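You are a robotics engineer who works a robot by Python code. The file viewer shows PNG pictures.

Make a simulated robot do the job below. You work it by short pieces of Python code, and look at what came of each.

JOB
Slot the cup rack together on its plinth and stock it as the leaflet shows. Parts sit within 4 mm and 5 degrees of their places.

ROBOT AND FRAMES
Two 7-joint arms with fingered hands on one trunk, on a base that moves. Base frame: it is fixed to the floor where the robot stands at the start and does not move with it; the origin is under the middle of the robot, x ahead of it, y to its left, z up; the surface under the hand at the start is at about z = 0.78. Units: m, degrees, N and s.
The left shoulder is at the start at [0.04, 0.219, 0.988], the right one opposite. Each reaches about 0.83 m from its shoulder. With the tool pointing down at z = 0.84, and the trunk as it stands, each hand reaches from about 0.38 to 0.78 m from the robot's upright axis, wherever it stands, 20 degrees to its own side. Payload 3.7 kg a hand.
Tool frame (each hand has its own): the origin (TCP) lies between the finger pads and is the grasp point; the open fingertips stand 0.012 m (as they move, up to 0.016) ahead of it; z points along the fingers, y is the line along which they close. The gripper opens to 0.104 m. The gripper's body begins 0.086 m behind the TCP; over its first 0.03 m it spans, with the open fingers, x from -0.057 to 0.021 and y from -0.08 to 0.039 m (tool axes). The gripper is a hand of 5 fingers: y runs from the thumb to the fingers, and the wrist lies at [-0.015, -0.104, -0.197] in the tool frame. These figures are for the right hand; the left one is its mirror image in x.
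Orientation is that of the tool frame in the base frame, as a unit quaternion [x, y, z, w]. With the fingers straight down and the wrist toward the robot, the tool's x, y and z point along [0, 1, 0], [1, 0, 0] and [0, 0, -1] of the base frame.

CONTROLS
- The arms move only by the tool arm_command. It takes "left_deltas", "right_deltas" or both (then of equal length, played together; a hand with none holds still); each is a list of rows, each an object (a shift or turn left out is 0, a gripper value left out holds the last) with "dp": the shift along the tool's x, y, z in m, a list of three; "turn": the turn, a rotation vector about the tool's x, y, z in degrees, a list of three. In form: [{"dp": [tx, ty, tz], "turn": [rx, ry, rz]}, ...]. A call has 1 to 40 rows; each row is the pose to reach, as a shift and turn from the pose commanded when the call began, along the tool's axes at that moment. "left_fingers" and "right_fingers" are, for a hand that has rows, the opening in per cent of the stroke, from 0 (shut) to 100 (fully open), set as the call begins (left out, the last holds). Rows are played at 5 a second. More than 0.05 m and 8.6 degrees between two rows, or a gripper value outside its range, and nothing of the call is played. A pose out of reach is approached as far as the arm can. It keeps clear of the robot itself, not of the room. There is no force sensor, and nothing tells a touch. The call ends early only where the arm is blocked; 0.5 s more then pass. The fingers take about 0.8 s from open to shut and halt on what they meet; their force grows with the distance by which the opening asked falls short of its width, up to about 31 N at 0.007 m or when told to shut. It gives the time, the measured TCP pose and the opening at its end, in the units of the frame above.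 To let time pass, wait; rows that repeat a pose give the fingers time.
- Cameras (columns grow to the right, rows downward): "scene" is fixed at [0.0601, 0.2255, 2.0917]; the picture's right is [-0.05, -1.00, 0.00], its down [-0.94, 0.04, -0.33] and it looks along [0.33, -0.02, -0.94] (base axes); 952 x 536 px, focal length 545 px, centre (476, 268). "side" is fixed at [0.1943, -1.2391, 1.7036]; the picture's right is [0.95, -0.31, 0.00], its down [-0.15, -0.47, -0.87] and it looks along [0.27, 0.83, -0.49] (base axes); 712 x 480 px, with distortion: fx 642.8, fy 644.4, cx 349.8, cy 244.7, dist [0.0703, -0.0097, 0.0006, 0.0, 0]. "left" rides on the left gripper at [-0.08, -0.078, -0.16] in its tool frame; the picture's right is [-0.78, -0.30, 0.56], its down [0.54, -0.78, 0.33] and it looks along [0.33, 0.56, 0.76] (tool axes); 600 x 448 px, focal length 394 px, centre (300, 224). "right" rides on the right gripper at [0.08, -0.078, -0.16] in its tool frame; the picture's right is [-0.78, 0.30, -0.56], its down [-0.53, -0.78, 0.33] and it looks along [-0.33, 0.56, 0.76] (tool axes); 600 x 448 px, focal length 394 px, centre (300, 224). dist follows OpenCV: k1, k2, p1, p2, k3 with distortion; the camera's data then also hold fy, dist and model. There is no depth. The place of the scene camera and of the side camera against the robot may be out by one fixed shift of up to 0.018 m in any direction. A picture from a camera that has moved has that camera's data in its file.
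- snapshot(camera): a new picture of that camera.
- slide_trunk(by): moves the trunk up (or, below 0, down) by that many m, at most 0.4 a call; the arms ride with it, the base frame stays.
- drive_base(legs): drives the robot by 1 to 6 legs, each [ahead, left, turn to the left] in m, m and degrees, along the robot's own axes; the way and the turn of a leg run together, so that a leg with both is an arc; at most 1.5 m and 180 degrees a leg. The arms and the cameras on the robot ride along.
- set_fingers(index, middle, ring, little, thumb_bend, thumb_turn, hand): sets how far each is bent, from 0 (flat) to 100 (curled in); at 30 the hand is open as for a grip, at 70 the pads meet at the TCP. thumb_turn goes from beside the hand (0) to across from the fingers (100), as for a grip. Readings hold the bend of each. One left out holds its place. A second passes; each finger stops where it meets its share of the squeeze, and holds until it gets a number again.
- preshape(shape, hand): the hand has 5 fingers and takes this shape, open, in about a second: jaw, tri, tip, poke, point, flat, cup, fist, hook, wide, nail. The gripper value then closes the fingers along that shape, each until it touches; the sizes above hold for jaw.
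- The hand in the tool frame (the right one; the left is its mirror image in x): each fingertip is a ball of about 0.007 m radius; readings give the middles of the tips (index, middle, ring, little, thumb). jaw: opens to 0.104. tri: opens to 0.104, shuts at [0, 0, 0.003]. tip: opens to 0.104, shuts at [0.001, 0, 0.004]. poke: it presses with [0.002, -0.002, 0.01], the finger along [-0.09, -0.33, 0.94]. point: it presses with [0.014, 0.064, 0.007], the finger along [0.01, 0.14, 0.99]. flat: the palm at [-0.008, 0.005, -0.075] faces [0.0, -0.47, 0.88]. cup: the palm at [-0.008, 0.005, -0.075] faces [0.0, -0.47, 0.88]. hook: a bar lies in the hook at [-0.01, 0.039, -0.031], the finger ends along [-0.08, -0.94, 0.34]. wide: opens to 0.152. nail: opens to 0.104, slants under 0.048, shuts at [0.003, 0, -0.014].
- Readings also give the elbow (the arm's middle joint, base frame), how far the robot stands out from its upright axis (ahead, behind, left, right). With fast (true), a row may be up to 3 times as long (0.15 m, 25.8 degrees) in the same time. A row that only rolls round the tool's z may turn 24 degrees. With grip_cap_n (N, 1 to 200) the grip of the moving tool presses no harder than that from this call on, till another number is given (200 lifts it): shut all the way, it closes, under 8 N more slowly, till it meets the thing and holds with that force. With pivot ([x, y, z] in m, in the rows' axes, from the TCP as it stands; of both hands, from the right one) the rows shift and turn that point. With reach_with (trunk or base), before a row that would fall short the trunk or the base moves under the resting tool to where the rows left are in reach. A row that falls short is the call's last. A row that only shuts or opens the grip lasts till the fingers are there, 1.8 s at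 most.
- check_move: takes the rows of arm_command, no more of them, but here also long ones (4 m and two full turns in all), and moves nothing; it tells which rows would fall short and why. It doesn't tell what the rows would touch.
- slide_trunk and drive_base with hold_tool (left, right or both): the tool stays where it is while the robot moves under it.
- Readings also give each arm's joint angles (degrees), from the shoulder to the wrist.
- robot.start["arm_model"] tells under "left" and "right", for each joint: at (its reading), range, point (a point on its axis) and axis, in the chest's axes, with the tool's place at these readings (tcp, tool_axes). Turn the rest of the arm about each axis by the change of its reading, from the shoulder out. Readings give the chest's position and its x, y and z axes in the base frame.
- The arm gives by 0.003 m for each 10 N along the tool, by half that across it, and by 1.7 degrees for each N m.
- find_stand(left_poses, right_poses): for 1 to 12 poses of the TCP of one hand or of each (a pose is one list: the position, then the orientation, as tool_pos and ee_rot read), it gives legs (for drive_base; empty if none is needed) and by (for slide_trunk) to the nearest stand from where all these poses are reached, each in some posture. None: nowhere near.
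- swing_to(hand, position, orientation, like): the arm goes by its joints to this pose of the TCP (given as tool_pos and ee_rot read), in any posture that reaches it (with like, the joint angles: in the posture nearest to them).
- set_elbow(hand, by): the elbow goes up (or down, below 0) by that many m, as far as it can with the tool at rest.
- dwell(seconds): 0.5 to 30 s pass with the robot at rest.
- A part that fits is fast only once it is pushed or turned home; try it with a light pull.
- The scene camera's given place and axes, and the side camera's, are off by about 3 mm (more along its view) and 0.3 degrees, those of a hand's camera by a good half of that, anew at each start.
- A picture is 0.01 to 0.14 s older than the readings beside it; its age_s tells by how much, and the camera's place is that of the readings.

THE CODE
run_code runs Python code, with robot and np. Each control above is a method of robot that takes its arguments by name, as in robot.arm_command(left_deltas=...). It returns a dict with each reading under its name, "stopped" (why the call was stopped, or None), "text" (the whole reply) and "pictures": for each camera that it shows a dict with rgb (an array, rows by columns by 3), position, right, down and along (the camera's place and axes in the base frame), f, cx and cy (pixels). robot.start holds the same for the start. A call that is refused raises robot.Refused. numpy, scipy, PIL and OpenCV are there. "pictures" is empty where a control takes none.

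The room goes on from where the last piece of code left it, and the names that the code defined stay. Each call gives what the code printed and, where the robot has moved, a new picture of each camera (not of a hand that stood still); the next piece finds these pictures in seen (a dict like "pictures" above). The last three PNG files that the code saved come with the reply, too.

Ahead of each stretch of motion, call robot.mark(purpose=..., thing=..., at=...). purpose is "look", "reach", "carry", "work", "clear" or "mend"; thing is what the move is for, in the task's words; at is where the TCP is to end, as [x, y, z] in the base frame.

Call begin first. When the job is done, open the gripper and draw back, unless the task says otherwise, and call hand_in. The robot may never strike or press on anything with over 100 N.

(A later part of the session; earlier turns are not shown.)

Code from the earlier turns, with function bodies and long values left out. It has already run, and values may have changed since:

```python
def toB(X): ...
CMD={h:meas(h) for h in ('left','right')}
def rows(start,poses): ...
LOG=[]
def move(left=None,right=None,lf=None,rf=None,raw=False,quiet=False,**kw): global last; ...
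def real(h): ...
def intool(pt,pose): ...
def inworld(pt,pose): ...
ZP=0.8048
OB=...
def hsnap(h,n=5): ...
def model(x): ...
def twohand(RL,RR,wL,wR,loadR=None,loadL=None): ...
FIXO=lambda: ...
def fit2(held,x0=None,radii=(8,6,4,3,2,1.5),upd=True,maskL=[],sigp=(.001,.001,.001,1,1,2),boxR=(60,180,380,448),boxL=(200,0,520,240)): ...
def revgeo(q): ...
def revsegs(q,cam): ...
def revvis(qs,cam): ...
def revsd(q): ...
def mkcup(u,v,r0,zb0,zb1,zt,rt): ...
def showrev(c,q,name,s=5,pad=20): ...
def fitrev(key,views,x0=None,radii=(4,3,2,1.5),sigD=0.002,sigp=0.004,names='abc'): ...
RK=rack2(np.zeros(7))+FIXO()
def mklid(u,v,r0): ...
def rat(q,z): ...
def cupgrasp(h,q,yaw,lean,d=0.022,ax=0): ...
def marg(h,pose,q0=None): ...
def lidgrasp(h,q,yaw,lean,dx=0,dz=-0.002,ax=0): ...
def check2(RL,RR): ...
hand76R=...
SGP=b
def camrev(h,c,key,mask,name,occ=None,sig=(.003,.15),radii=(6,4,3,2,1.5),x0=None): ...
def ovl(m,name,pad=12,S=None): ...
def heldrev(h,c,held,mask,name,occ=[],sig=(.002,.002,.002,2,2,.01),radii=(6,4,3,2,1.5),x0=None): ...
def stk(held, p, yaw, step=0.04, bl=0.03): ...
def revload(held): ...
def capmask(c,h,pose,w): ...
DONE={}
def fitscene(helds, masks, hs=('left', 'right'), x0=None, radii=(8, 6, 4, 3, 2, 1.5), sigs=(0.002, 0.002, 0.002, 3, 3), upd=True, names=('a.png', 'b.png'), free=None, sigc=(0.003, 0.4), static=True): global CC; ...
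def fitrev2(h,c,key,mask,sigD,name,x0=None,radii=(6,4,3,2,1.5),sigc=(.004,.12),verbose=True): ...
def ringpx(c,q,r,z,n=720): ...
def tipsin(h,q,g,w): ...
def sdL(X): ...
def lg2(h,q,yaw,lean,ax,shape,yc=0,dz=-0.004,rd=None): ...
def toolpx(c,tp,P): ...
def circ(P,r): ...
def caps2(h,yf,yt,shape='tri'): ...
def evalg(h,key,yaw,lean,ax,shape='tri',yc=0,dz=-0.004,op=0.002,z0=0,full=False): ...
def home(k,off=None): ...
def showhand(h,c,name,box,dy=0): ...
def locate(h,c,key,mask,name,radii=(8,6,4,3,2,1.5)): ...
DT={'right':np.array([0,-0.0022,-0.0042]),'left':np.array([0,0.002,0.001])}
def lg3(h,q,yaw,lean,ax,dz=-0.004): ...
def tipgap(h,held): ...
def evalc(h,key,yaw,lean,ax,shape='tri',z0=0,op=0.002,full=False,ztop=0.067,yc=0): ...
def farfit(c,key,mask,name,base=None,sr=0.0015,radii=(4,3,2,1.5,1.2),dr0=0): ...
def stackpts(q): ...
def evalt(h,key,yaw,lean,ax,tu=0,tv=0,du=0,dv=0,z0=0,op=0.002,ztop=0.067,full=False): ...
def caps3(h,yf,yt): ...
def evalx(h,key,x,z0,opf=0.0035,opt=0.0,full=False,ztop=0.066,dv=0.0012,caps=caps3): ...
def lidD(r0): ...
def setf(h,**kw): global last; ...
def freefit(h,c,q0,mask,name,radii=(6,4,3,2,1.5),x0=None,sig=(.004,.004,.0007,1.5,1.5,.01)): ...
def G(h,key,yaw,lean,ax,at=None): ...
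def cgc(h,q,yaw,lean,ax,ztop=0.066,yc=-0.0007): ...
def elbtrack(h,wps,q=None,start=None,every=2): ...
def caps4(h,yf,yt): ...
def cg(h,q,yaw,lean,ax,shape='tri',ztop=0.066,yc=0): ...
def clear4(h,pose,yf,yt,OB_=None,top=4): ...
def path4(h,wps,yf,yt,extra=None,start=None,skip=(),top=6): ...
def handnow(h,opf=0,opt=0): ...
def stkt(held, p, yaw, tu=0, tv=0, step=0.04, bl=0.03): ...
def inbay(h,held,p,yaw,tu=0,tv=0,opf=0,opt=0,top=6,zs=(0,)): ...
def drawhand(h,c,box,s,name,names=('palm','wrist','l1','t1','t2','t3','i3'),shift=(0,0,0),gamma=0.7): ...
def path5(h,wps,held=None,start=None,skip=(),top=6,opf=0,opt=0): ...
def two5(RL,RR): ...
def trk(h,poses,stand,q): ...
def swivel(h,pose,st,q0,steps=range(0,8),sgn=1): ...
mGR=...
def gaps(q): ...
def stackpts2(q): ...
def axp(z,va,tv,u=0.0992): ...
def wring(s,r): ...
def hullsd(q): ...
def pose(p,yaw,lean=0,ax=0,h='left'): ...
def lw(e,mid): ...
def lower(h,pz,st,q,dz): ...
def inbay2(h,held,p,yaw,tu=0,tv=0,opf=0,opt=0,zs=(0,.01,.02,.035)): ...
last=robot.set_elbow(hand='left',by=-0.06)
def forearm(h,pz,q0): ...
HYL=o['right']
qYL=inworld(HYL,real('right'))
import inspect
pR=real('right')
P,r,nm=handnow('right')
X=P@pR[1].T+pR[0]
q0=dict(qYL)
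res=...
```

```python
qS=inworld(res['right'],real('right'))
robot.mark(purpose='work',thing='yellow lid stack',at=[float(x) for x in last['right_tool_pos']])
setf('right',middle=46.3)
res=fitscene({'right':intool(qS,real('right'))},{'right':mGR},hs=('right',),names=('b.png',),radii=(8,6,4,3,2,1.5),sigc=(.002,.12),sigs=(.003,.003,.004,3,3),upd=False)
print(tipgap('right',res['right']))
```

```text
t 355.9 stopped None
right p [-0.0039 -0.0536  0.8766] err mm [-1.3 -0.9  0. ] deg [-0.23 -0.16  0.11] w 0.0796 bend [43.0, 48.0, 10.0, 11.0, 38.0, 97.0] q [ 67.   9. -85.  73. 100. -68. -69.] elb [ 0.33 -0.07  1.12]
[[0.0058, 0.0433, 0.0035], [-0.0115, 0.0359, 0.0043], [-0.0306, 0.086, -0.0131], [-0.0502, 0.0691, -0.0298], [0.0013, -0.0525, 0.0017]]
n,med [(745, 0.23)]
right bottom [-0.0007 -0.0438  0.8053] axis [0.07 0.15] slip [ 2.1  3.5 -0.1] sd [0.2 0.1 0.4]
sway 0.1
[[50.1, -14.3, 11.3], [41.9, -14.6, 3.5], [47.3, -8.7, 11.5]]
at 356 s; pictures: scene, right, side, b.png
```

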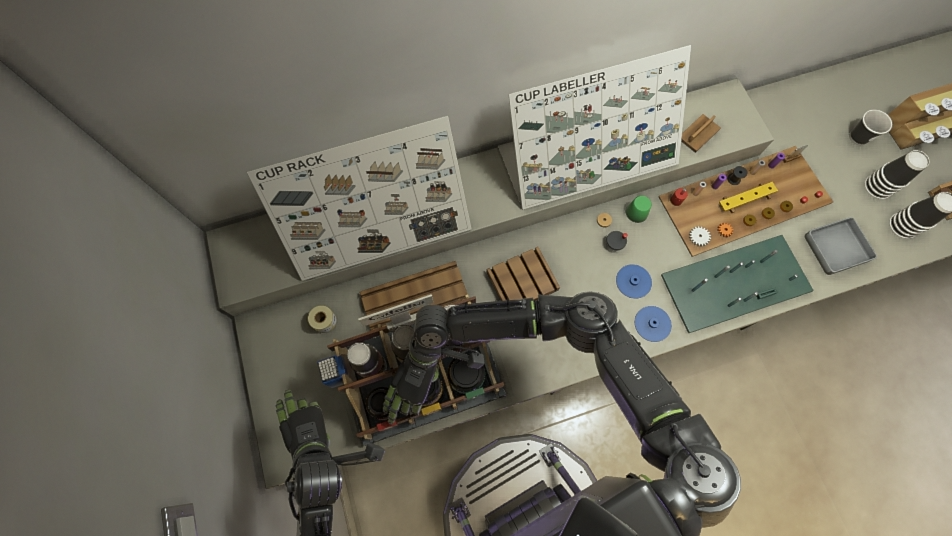

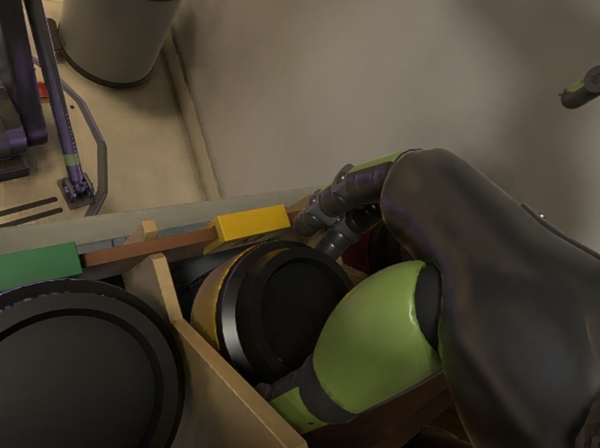

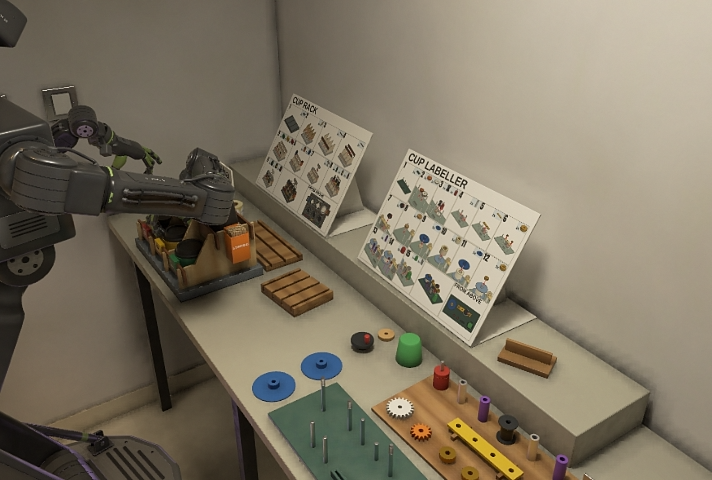

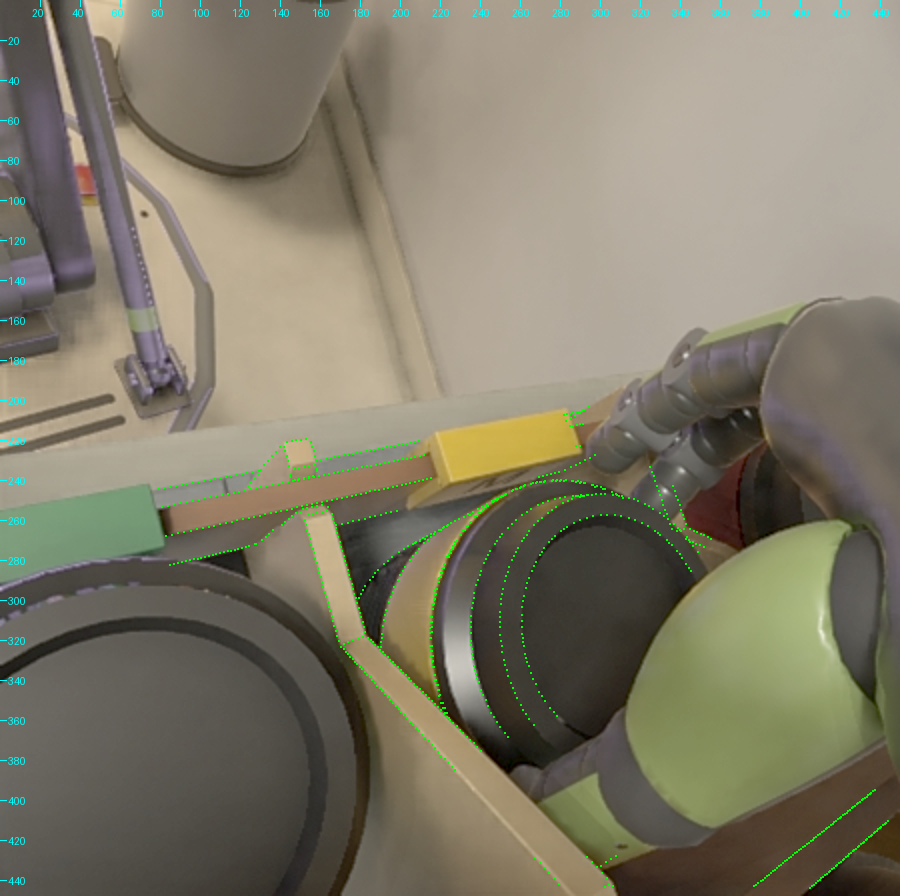

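```python
qS=inworld(res['right'],real('right')); qS['p'][2]=ZP; qS['R']=np.eye(3)
pR,RR0=real('right')
T=(np.array(last['right_fingertips'])+DT['right'])@RR0.T+pR
print('DT',DT['right']); print(np.round(T,4)); print('rel',np.round((T-qS['p'])*1000,1))
print('yelcup',DONE['yelcup']['p'],DONE['yelcup']['D'])
P,r,nm=handnow('right'); print({str(n):round(float(r[nm==n].max()),4) for n in set(nm)})
for t in LOG[-8:]:
    import re
    print(re.findall(r'right_bend[^\]]*\]',t),re.findall(r'right_fingertips.*?\]\]',t))
def clr(dp,Rm=None,keys=('rack','tags','yelcup','grncup','grnlid','redlid')):
    Rm=RR0 if Rm is None else Rm
    X=P@Rm.T+pR+np.array(dp); rr=np.where(nm=='wrist',0.033,r); o={}
    for g in ('i','m','t','r','w','p'):
        k=np.array([n[0]==g for n in nm]); best=(99,)
        for kk in keys:
            d=(OB[kk](X[k])-rr[k]); j=d.argmin()
            if d[j]*1000<best[0]: best=(round(float(d[j])*1000,1),kk,str(nm[k][j]))
        o[g]=best
    return o
for dp in ([0,0,0],[-0.002,0,0.004],[-0.006,0.001,0.006],[-0.01,0.002,0.006],[-0.009,-0.002,0.006],[-0.008,0.0,0.006],[-0.007,-0.005,0.006]):
    print(dp,clr(dp))
```

```text
DT [ 0.     -0.0022 -0.0042]
[[-0.0273 -0.0861  0.8724]
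 [-0.0343 -0.0687  0.8722]
 [-0.0834 -0.0913  0.8881]
 [-0.0857 -0.0661  0.9056]
 [ 0.0371 -0.0152  0.8777]]
rel [[-26.5 -42.1  67.6]
 [-33.5 -24.7  67.4]
 [-82.6 -47.3  83.3]
 [-84.8 -22.1 100.8]
 [ 37.9  28.8  72.9]]
yelcup [-0.0013  0.0476  0.8048] {'r0': np.float64(0.03778214963765576), 'zb0': np.float64(0.06104436996254917), 'zb1': np.float64(0.11068049573092699), 'rc': np.float64(0.035184496803442156), 'zc': np.float64(0.11200082398413917), 'zt': np.float64(0.18711463827270164), 'rt': np.float64(0.024905260987549364), 'hw': np.float64(0.00909530463745748)}
{'i1': 0.009, 'l2': 0.009, 'i3': 0.0072, 'l1': 0.01, 'r3': 0.008, 't3': 0.009, 'r2': 0.009, 'm1': 0.009, 'l3': 0.008, 'r1': 0.01, 'wrist': 0.037, 't1': 0.017, 'cam': 0.02, 'i2': 0.008, 't2': 0.011, 'm2': 0.008, 'camarm': 0.012, 'm3': 0.0072, 'palm': 0.015}
['right_bend: [46.0, 49.0, 10.0, 11.0, 38.0, 97.0]'] ['right_fingertips: [[0.0055, 0.0378, 0.0042], [-0.0106, 0.0337, 0.0033], [-0.0306, 0.086, -0.0131], [-0.0502, 0.0691, -0.0298], [0.0005, -0.054, 0.0019]]']
['right_bend: [46.0, 49.0, 10.0, 11.0, 38.0, 97.0]'] ['right_fingertips: [[0.0055, 0.0378, 0.0042], [-0.0106, 0.0337, 0.0033], [-0.0306, 0.086, -0.0131], [-0.0502, 0.0691, -0.0298], [0.0005, -0.054, 0.0019]]']
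['right_bend: [46.0, 49.0, 10.0, 11.0, 38.0, 97.0]'] ['right_fingertips: [[0.0055, 0.0378, 0.0042], [-0.0106, 0.0337, 0.0033], [-0.0306, 0.086, -0.0131], [-0.0502, 0.0691, -0.0298], [0.0005, -0.054, 0.0019]]']
['right_bend: [42.0, 45.0, 10.0, 11.0, 37.0, 97.0]'] ['right_fingertips: [[0.0062, 0.0429, 0.0036], [-0.0115, 0.0407, 0.0029], [-0.0306, 0.086, -0.0131], [-0.0502, 0.0691, -0.0298], [0.0024, -0.05, 0.0034]]']
['right_bend: [44.0, 45.0, 10.0, 11.0, 36.0, 97.0]'] ['right_fingertips: [[0.0046, 0.0407, 0.0038], [-0.0116, 0.0386, 0.0042], [-0.0306, 0.086, -0.0131], [-0.0502, 0.0691, -0.0298], [0.0015, -0.0491, 0.0028]]']
['right_bend: [45.0, 45.0, 10.0, 11.0, 37.0, 97.0]'] ['right_fingertips: [[0.0063, 0.0402, 0.0038], [-0.0116, 0.0386, 0.0042], [-0.0306, 0.086, -0.0131], [-0.0502, 0.0691, -0.0298], [0.0016, -0.0495, 0.0028]]']
['right_bend: [43.0, 44.0, 10.0, 11.0, 36.0, 97.0]'] ['right_fingertips: [[0.0058, 0.0433, 0.0035], [-0.0114, 0.0416, 0.0039], [-0.0306, 0.086, -0.0131], [-0.0502, 0.0691, -0.0298], [0.0021, -0.0489, 0.0023]]']
['right_bend: [43.0, 48.0, 10.0, 11.0, 38.0, 97.0]'] ['right_fingertips: [[0.0058, 0.0433, 0.0035], [-0.0115, 0.0359, 0.0043], [-0.0306, 0.086, -0.0131], [-0.0502, 0.0691, -0.0298], [0.0013, -0.0525, 0.0017]]']
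[0, 0, 0] {'i': (2.5, 'tags', 'i3'), 'm': (9.7, 'rack', 'm3'), 't': (-0.2, 'rack', 't2'), 'r': (12.1, 'redlid', 'r3'), 'w': (5.6, 'yelcup', 'wrist'), 'p': (8.2, 'yelcup', 'palm')}
[-0.002, 0, 0.004] {'i': (6.6, 'tags', 'i3'), 'm': (11.3, 'rack', 'm3'), 't': (1.8, 'rack', 't2'), 'r': (13.5, 'redlid', 'r3'), 'w': (5.8, 'yelcup', 'wrist'), 'p': (8.8, 'yelcup', 'palm')}
[-0.006, 0.001, 0.006] {'i': (11.0, 'tags', 'i3'), 'm': (10.0, 'rack', 'm3'), 't': (1.1, 'rack', 't2'), 'r': (12.8, 'redlid', 'r3'), 'w': (4.4, 'yelcup', 'wrist'), 'p': (8.5, 'yelcup', 'palm')}
[-0.01, 0.002, 0.006] {'i': (11.4, 'rack', 'i3'), 'm': (8.0, 'rack', 'm3'), 't': (0.1, 'rack', 't2'), 'r': (11.3, 'redlid', 'r3'), 'w': (2.8, 'yelcup', 'wrist'), 'p': (8.1, 'yelcup', 'palm')}
[-0.009, -0.002, 0.006] {'i': (10.4, 'rack', 'i3'), 'm': (10.1, 'rack', 'm3'), 't': (4.1, 'rack', 't2'), 'r': (14.9, 'redlid', 'r3'), 'w': (6.7, 'yelcup', 'wrist'), 'p': (11.8, 'yelcup', 'palm')}
[-0.008, 0.0, 0.006] {'i': (10.8, 'rack', 'i3'), 'm': (10.1, 'rack', 'm3'), 't': (2.1, 'rack', 't2'), 'r': (13.3, 'redlid', 'r3'), 'w': (5.0, 'yelcup', 'wrist'), 'p': (9.7, 'yelcup', 'palm')}
[-0.007, -0.005, 0.006] {'i': (10.1, 'rack', 'i3'), 'm': (10.7, 'rack', 'm3'), 't': (6.8, 'rack', 't2'), 'r': (17.7, 'redlid', 'r3'), 'w': (9.9, 'yelcup', 'wrist'), 'p': (14.4, 'yelcup', 'palm')}
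at 356 s; pictures: none, as the robot has not moved
```

```python
c=hsnap('right',8)
from PIL import Image
im=np.asarray(c['rgb'],float)
def crop(im,box,s,g=0.5):
    x0,y0,x1,y1=box; a=np.clip(im[y0:y1,x0:x1]/255,0,1)**g
    import cv2
    return cv2.resize((a*255).astype(np.uint8),None,fx=s,fy=s,interpolation=cv2.INTER_CUBIC)
A=crop(im,(220,340,330,440),6); B=crop(im,(270,190,380,290),6)
Image.fromarray(np.hstack([A,B])).save('a.png')
```

```text
at 356 s; pictures: a.png
```

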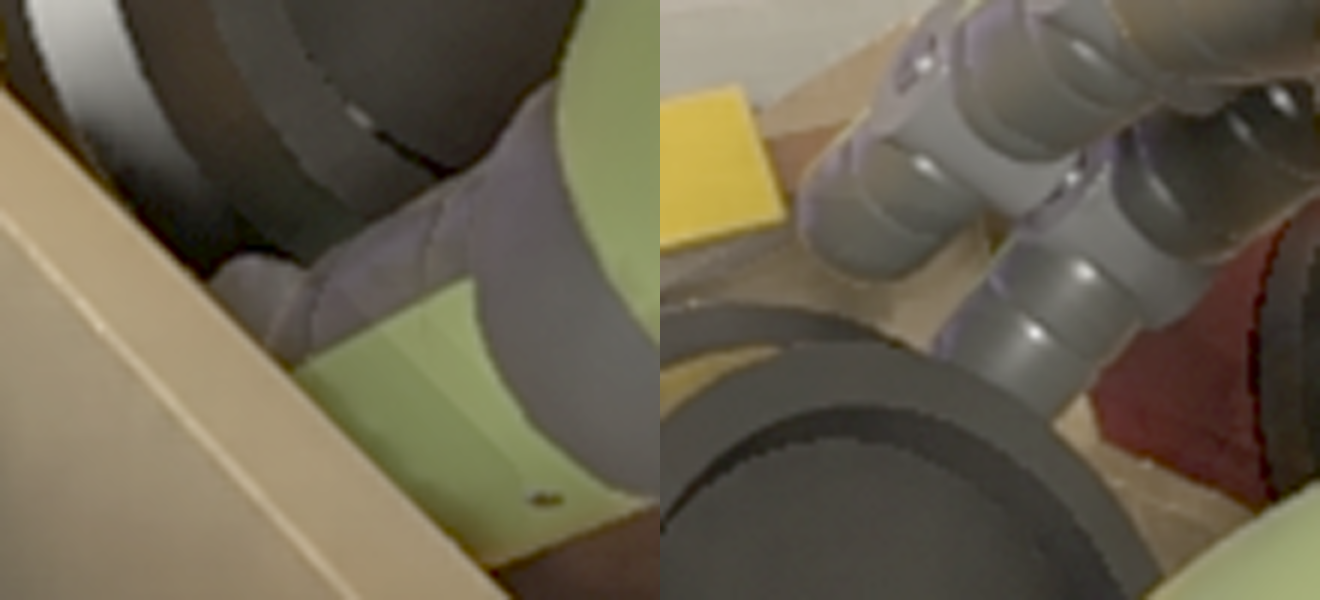

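```python
HYL2=intool(qS,real('right'))
p,Rm=CMD['right']; tgt=p+np.array([0.0011,-0.0023,0.0004])
robot.mark(purpose='mend',thing='yellow lid stack',at=[float(x) for x in toB(tgt)] if np.size(toB(tgt))==3 else [float(x) for x in last['right_tool_pos']])
move(right=[(tgt,Rm)],raw=True)
print(last['right_fingertips'])
res=fitscene({'right':HYL2},{'right':mGR},hs=('right',),names=('b.png',),radii=(8,6,4,3,2,1.5),sigc=(.002,.12),sigs=(.003,.003,.004,3,3),upd=False)
print(tipgap('right',res['right']))
```

```text
rows 1
t 356.4 stopped None
right p [-0.0022 -0.056   0.8765] err mm [-0.8 -1.1 -0.5] deg [-0.12 -0.13  0.11] w 0.0801 bend [43.0, 48.0, 10.0, 11.0, 38.0, 97.0] q [ 67.  10. -85.  74. 100. -68. -69.] elb [ 0.34 -0.07  1.11]
[[0.0058, 0.0433, 0.0035], [-0.0108, 0.0358, 0.0041], [-0.0306, 0.086, -0.0131], [-0.0502, 0.0691, -0.0298], [0.0013, -0.0525, 0.0019]]
n,med [(744, 0.24)]
right bottom [ 0.0008 -0.0452  0.8053] axis [-0.05  0.13] slip [0.9 0.3 0.1] sd [0.2 0.1 0.4]
sway 0.1
[[50.5, -14.3, 11.7], [42.3, -14.3, 4.1], [46.7, -9.0, 10.8]]
at 356 s; pictures: scene, side, b.png
```

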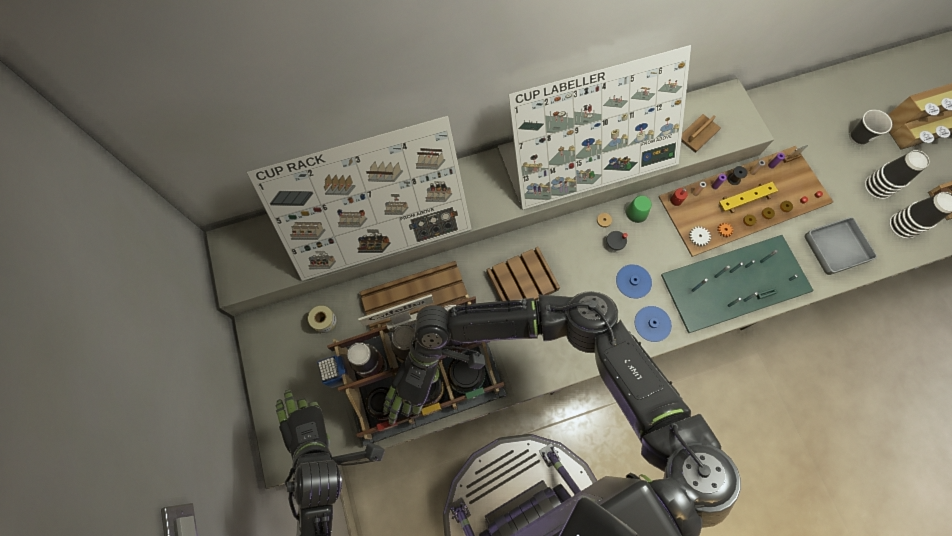

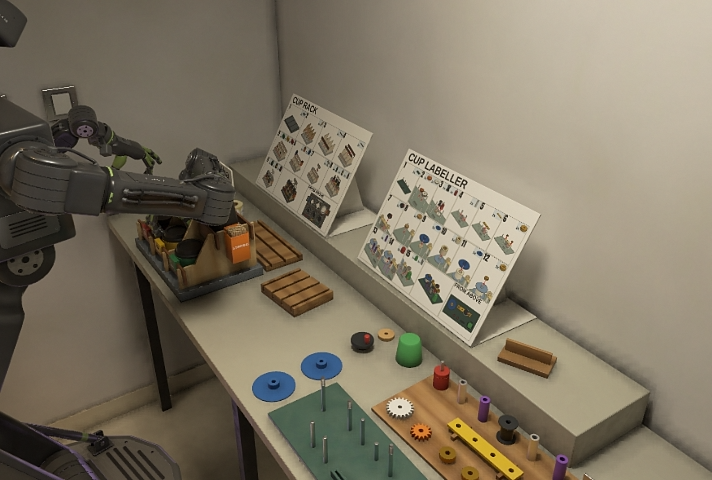

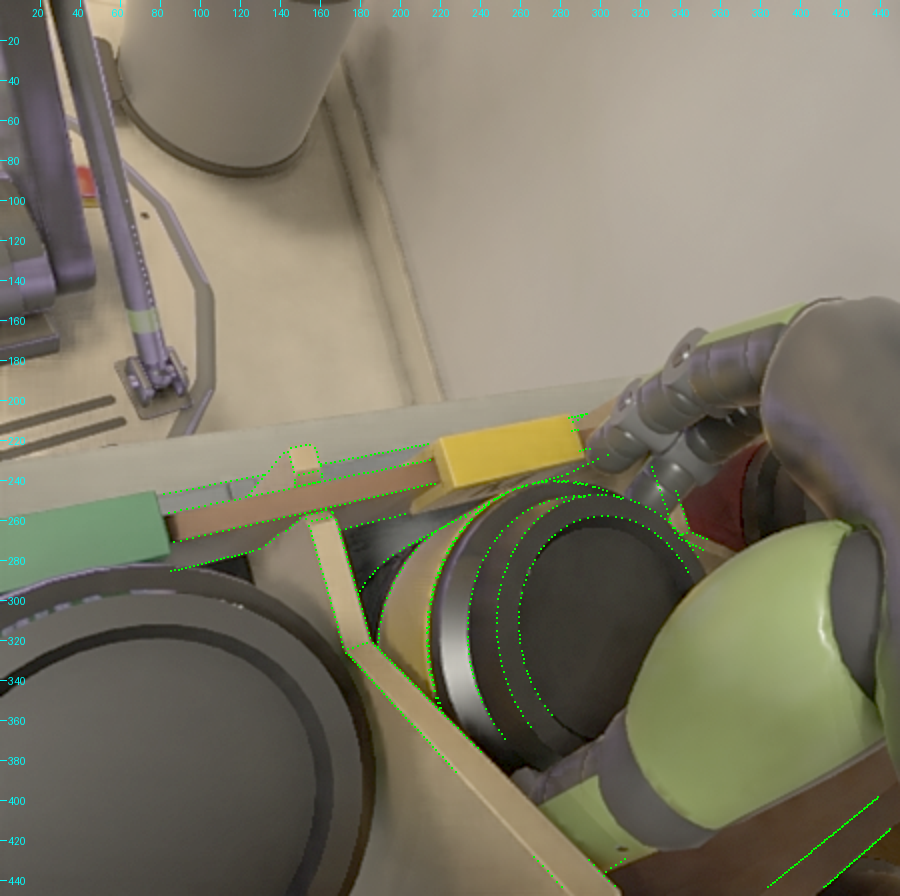

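```python
HYL2=res['right']
robot.mark(purpose='clear',thing='yellow lid stack',at=[float(x) for x in last['right_tool_pos']])
setf('right',middle=43)
res=fitscene({'right':HYL2},{'right':mGR},hs=('right',),names=('b.png',),radii=(8,6,4,3,2,1.5),sigc=(.002,.12),sigs=(.003,.003,.004,3,3),upd=False)
print(tipgap('right',res['right']))
```

```text
t 357.3 stopped None
right p [-0.0021 -0.056   0.8764] err mm [-0.6 -1.  -0.6] deg [-0.23 -0.16  0.11] w 0.0759 bend [43.0, 43.0, 10.0, 11.0, 37.0, 97.0] q [ 67.  10. -85.  74. 100. -68. -69.] elb [ 0.34 -0.07  1.11]
[[0.0058, 0.0433, 0.0035], [-0.0103, 0.0417, 0.0043], [-0.0306, 0.086, -0.0131], [-0.0502, 0.0691, -0.0298], [0.0016, -0.0485, 0.0032]]
n,med [(723, 0.25)]
right bottom [-0.002  -0.049   0.8055] axis [-0.09  0.1 ] slip [-3.3 -3.3  0.4] sd [0.2 0.1 0.4]
sway 0.12
[[45.9, -14.6, 7.2], [43.4, -15.1, 4.7], [47.5, -10.9, 10.2]]
at 357 s; pictures: scene, right, side, b.png
```

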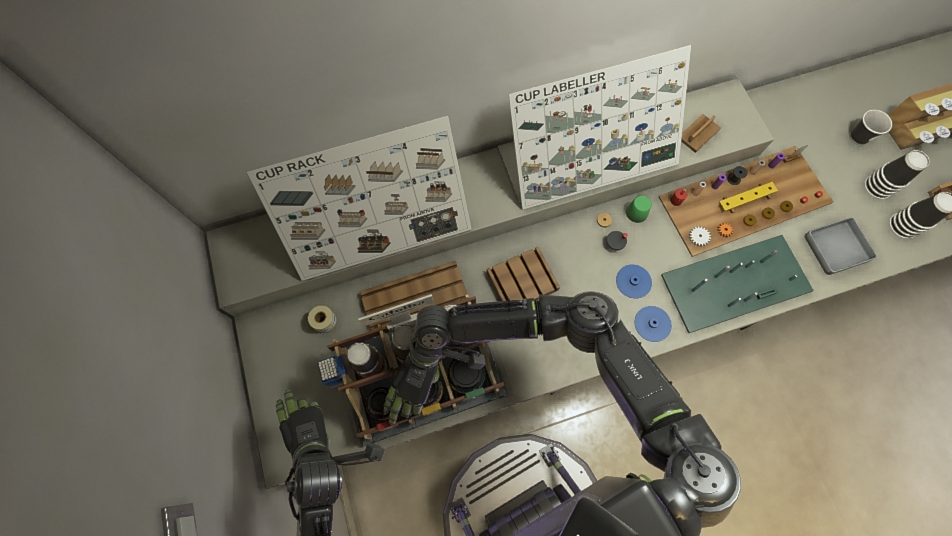

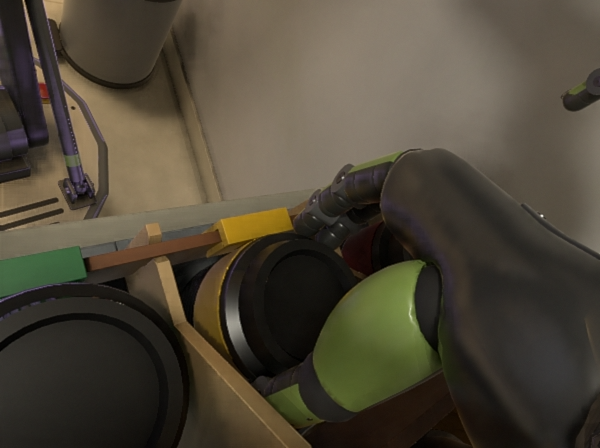

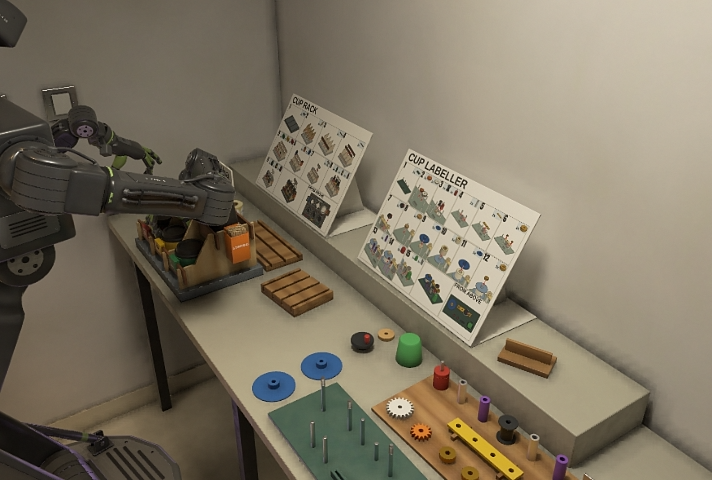

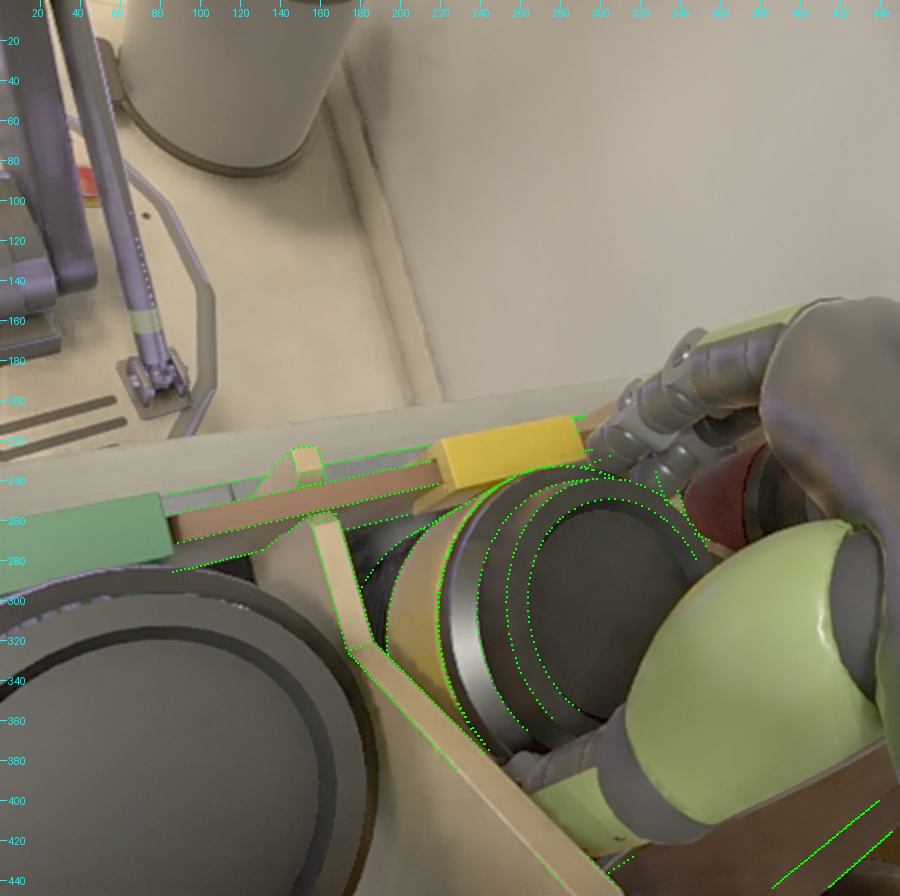

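```python
qS=inworld(res['right'],real('right')); qS['p'][2]=ZP; qS['R']=np.eye(3)
pR,RR0=real('right'); P,r,nm=handnow('right')
DPS=[[0.0014,0.0013,0.0],[0.0014,0.0013,0.0015],[0.0012,0.001,0.005],[-0.0005,-0.001,0.011],[-0.003,-0.005,0.02]]
fS=hullsd(qS)
for dp in DPS:
    X=P@RR0.T+pR+np.array(dp); d=fS(X)-r
    print(dp,clr(dp),'stack',{g:round(float(d[np.array([n[0]==g for n in nm])].min())*1000,1) for g in 'imt'})
```

```text
[0.0014, 0.0013, 0.0] {'i': (0.8, 'tags', 'i3'), 'm': (8.7, 'rack', 'm3'), 't': (-0.6, 'rack', 't2'), 'r': (13.9, 'redlid', 'r3'), 'w': (7.4, 'yelcup', 'wrist'), 'p': (9.3, 'yelcup', 'palm')} stack {'i': -2.0, 'm': -4.3, 't': 3.5}
[0.0014, 0.0013, 0.0015] {'i': (1.9, 'tags', 'i3'), 'm': (9.7, 'rack', 'm3'), 't': (-0.6, 'rack', 't2'), 'r': (14.6, 'redlid', 'r3'), 'w': (7.6, 'yelcup', 'wrist'), 'p': (9.5, 'yelcup', 'palm')} stack {'i': -1.6, 'm': -3.6, 't': 4.2}
[0.0012, 0.001, 0.005] {'i': (4.9, 'tags', 'i3'), 'm': (12.4, 'rack', 'm3'), 't': (-0.4, 'rack', 't2'), 'r': (16.5, 'redlid', 'r3'), 'w': (8.6, 'yelcup', 'wrist'), 'p': (10.3, 'yelcup', 'palm')} stack {'i': 0.4, 'm': -1.7, 't': 5.5}
[-0.0005, -0.001, 0.011] {'i': (11.1, 'tags', 'i3'), 'm': (16.8, 'rack', 'm3'), 't': (1.3, 'rack', 't2'), 'r': (20.6, 'redlid', 'r3'), 'w': (11.8, 'yelcup', 'wrist'), 'p': (13.9, 'yelcup', 'palm')} stack {'i': 5.5, 'm': 3.4, 't': 6.1}
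[-0.003, -0.005, 0.02] {'i': (20.4, 'tags', 'i3'), 'm': (24.6, 'rack', 'm3'), 't': (3.8, 'rack', 't2'), 'r': (28.2, 'redlid', 'r3'), 'w': (18.6, 'yelcup', 'wrist'), 'p': (21.7, 'yelcup', 'palm')} stack {'i': 13.9, 'm': 11.6, 't': 7.0}
at 357 s; pictures: none, as the robot has not moved
```

```python
p,Rm=CMD['right']
DPS=[[0.0014,0.0013,0.0],[0.0014,0.0013,0.0015],[0.0012,0.001,0.005],[-0.0005,-0.001,0.011],[-0.003,-0.005,0.02],[-0.004,-0.013,0.034],[-0.003,-0.023,0.049],[0.0,-0.031,0.062]]
for dp in DPS[4:]: print(dp,clr(dp,keys=('rack','tags','yelcup','grncup','grnlid','redlid','sign','orange')))
RW=[(p+np.array(d),Rm) for d in DPS]
print(robot.check_move(right_deltas=rows(CMD['right'],RW))['text'][:400])
robot.mark(purpose='clear',thing='yellow lid stack',at=[float(x) for x in toB(RW[-1][0])])
move(right=RW,raw=True)
q0=dict(qS); q0['p']=np.array([-0.001,-0.048,ZP])
res=fitscene({}, {'right':mGR},hs=('right',),names=('b.png',),radii=(8,6,4,3,2,1.5),sigc=(.003,.3),free={'yellid':q0,'grnlid':DONE['grnlid']},upd=False)
```

```text
[-0.003, -0.005, 0.02] {'i': (20.4, 'tags', 'i3'), 'm': (24.6, 'rack', 'm3'), 't': (3.8, 'rack', 't2'), 'r': (28.2, 'redlid', 'r3'), 'w': (18.6, 'yelcup', 'wrist'), 'p': (21.7, 'yelcup', 'palm')}
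[-0.004, -0.013, 0.034] {'i': (34.0, 'tags', 'i3'), 'm': (38.2, 'rack', 'm3'), 't': (7.9, 'rack', 't3'), 'r': (43.3, 'redlid', 'r3'), 'w': (32.7, 'yelcup', 'wrist'), 'p': (36.6, 'yelcup', 'palm')}
[-0.003, -0.023, 0.049] {'i': (49.5, 'tags', 'i3'), 'm': (51.8, 'tags', 'm3'), 't': (16.9, 'rack', 't3'), 'r': (61.1, 'redlid', 'r3'), 'w': (49.9, 'yelcup', 'wrist'), 'p': (54.1, 'yelcup', 'palm')}
[0.0, -0.031, 0.062] {'i': (63.5, 'tags', 'i3'), 'm': (63.5, 'tags', 'm3'), 't': (27.8, 'rack', 't3'), 'r': (76.5, 'redlid', 'r3'), 'w': (64.9, 'yelcup', 'wrist'), 'p': (69.0, 'yelcup', 'palm')}
every row is in reach
right fingertips at the last pose, as now bent (base frame): [[0.138, 0.338, 0.933], [0.146, 0.352, 0.933], [0.117, 0.391, 0.949], [0.139, 0.4, 0.967], [0.22, 0.299, 0.937]]
rows 8
t 359.3 stopped None
right p [-0.002  -0.0847  0.9384] err mm [-0.6  1.3 -0.6] deg [-0.09 -0.24  0.01] w 0.0758 bend [43.0, 43.0, 10.0, 11.0, 37.0, 97.0] q [ 73.  12. -84.  87. 101. -69. -57.] elb [ 0.35 -0.06  1.14]
n,med [(1333, 0.28)]
yellid bottom [-0.0004 -0.0475  0.8053] axis [-0.03  0.05] slip [0.6 0.5 0.5] sd [0.2 0.1 0.3]
grnlid bottom [ 0.0972 -0.0468  0.8052] axis [-0.14  0.16] slip [-1.3 -0.3  0.4] sd [0.3 0.2 0.4]
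sway 0.17
at 359 s; pictures: scene, right, side, b.png
```

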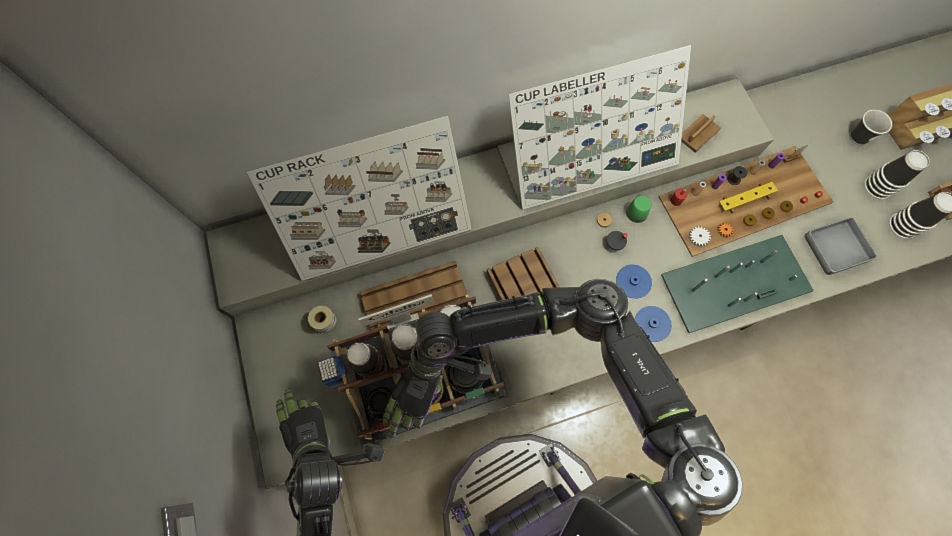

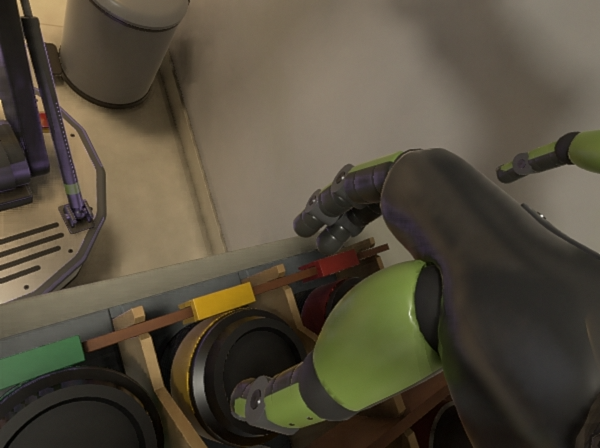

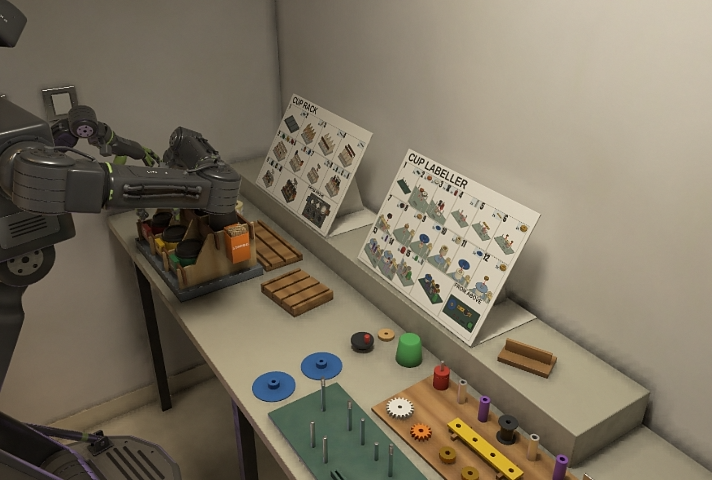

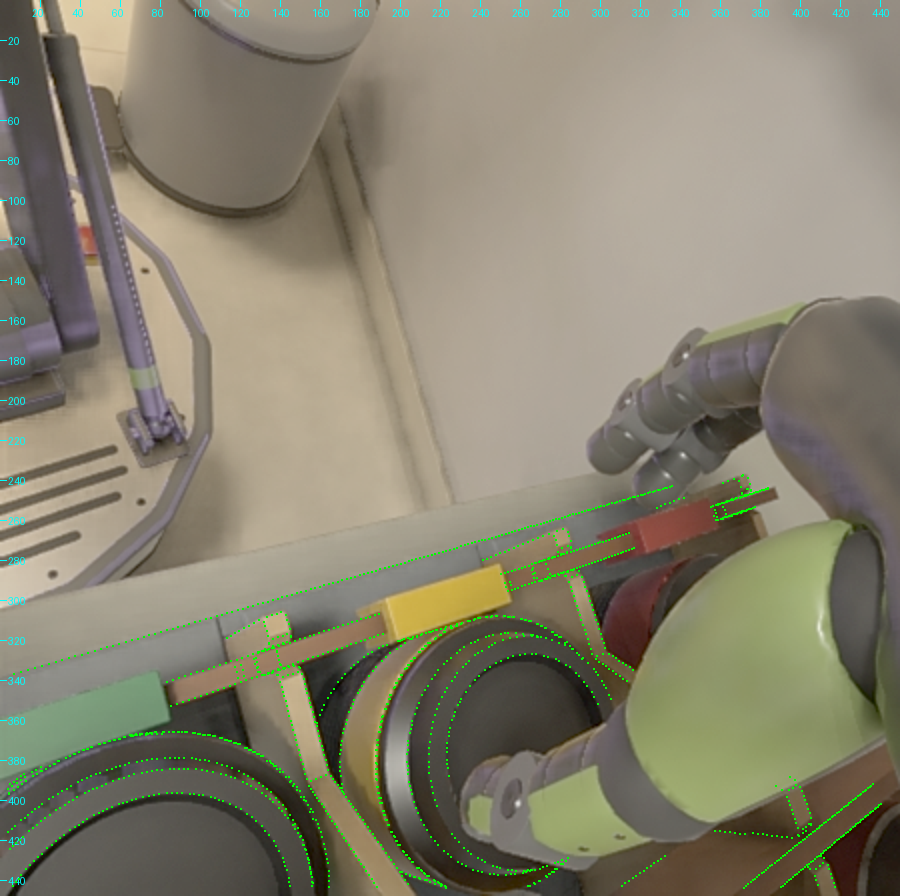

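```python
DONE['yellid']=res['yellid']; OB['yellid']=hullsd(res['yellid'])
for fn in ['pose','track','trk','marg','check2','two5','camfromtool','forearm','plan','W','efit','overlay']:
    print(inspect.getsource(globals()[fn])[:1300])
print(mGR); print(hand76R)
print(RK[7:10]); print(SGP)
```

```text
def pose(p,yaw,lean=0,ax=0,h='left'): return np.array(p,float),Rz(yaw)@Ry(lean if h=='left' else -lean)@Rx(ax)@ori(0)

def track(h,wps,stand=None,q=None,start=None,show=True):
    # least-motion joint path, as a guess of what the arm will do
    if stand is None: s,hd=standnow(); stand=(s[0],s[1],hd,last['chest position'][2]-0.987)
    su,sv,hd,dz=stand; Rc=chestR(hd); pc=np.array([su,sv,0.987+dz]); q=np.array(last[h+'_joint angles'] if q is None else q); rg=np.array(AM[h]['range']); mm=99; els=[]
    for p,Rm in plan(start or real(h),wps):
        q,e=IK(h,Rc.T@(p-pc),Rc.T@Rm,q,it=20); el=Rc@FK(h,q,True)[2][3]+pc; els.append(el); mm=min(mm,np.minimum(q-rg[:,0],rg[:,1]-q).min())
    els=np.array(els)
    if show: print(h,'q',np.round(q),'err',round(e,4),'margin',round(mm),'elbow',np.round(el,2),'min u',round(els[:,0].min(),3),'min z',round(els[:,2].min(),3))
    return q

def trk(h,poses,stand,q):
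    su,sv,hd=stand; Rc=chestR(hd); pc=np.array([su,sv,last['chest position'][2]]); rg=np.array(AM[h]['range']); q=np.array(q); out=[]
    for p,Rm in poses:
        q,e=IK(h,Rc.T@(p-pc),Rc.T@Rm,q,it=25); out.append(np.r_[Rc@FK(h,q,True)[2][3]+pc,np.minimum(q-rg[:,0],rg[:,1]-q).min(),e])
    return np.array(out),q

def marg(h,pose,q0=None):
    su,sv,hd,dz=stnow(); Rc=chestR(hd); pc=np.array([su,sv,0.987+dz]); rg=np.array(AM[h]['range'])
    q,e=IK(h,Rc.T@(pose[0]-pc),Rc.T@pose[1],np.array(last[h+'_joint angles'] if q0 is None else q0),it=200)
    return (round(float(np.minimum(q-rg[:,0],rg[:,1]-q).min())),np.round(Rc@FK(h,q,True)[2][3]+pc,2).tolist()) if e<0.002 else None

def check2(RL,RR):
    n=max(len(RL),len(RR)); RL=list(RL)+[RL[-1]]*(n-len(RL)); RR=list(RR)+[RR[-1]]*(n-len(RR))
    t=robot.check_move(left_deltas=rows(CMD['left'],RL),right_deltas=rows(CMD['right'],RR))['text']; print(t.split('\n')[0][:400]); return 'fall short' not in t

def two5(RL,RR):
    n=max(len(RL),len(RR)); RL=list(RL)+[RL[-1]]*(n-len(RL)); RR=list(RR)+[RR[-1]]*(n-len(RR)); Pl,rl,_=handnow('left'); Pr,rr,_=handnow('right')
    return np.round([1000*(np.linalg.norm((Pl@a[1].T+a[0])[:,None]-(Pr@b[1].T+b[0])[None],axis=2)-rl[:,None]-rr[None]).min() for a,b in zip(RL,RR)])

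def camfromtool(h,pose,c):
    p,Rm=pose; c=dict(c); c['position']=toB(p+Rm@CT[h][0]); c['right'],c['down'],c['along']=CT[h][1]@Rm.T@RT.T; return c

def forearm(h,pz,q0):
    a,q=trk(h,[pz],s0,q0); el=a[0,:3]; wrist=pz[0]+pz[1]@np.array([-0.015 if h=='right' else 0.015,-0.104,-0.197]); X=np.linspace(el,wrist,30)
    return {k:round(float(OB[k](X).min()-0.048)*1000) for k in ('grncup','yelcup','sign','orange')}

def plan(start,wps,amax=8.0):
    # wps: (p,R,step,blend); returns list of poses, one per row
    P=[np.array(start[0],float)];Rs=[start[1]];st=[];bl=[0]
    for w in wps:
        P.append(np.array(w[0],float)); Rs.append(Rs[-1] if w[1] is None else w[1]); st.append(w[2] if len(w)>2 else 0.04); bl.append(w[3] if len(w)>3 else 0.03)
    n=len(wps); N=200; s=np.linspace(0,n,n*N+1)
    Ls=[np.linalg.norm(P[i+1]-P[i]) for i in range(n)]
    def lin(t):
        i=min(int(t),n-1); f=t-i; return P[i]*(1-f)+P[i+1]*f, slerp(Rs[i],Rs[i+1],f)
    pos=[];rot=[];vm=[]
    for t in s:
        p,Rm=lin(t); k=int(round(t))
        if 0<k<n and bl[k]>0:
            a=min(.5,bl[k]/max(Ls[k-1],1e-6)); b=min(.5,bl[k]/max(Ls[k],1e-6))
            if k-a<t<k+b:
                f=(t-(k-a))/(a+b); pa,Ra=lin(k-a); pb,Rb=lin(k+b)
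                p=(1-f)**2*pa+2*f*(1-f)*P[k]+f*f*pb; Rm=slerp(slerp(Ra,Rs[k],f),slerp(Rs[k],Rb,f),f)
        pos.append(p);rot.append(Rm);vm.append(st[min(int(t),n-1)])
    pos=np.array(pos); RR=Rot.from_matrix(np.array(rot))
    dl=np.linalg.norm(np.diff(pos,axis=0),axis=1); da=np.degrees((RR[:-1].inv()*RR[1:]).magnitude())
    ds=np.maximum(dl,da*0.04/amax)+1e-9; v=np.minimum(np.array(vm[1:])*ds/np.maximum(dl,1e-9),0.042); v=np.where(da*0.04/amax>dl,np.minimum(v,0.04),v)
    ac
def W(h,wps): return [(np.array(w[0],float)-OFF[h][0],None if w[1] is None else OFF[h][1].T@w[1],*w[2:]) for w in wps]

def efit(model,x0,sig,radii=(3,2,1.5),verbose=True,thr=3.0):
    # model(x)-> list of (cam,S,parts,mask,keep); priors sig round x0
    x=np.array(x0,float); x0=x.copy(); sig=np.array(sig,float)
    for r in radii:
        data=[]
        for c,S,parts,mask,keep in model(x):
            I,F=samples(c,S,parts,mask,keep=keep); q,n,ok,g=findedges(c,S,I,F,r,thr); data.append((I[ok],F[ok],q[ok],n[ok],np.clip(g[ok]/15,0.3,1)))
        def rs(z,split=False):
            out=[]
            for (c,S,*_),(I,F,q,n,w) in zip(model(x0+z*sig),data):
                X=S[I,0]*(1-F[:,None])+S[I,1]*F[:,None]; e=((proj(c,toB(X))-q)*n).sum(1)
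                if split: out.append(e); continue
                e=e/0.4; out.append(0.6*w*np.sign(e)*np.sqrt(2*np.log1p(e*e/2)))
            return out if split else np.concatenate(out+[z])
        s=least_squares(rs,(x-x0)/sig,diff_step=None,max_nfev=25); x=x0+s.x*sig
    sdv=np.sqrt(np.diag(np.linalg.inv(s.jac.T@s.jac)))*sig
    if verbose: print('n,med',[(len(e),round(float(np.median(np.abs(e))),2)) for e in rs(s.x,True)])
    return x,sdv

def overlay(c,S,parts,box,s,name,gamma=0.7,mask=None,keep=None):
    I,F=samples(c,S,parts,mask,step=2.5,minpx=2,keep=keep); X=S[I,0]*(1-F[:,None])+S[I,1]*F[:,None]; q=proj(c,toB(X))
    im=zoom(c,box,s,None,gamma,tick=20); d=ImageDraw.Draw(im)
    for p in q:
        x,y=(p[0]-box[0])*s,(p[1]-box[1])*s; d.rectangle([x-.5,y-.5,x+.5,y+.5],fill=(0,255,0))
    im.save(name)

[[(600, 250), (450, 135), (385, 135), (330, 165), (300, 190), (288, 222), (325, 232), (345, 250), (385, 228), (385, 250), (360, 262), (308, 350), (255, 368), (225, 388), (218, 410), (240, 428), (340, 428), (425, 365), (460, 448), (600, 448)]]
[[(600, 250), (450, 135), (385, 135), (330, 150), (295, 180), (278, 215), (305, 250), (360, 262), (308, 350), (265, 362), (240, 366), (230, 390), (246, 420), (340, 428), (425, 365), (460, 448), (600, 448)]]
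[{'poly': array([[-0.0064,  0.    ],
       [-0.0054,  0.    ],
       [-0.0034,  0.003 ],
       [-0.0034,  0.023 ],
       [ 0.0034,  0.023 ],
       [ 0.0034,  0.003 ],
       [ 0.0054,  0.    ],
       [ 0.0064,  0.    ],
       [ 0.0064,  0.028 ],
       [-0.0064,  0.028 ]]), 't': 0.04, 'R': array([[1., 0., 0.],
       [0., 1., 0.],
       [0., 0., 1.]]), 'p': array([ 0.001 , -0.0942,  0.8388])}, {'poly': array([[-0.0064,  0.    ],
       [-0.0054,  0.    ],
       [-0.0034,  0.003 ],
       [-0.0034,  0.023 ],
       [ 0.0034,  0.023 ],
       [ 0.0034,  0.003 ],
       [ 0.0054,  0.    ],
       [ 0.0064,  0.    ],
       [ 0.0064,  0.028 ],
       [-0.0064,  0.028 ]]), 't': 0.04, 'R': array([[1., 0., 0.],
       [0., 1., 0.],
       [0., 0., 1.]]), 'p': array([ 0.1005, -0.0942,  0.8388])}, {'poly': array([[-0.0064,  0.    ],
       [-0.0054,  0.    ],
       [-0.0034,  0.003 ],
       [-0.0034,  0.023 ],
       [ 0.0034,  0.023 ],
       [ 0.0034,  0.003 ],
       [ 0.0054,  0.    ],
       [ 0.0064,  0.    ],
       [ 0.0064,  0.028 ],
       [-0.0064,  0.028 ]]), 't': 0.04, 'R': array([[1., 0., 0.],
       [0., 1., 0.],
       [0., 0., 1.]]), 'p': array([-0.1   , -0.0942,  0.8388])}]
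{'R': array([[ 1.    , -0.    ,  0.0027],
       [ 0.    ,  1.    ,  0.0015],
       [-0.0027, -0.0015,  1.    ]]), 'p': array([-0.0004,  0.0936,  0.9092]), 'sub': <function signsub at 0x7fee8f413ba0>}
at 359 s; pictures: none, as the robot has not moved
```

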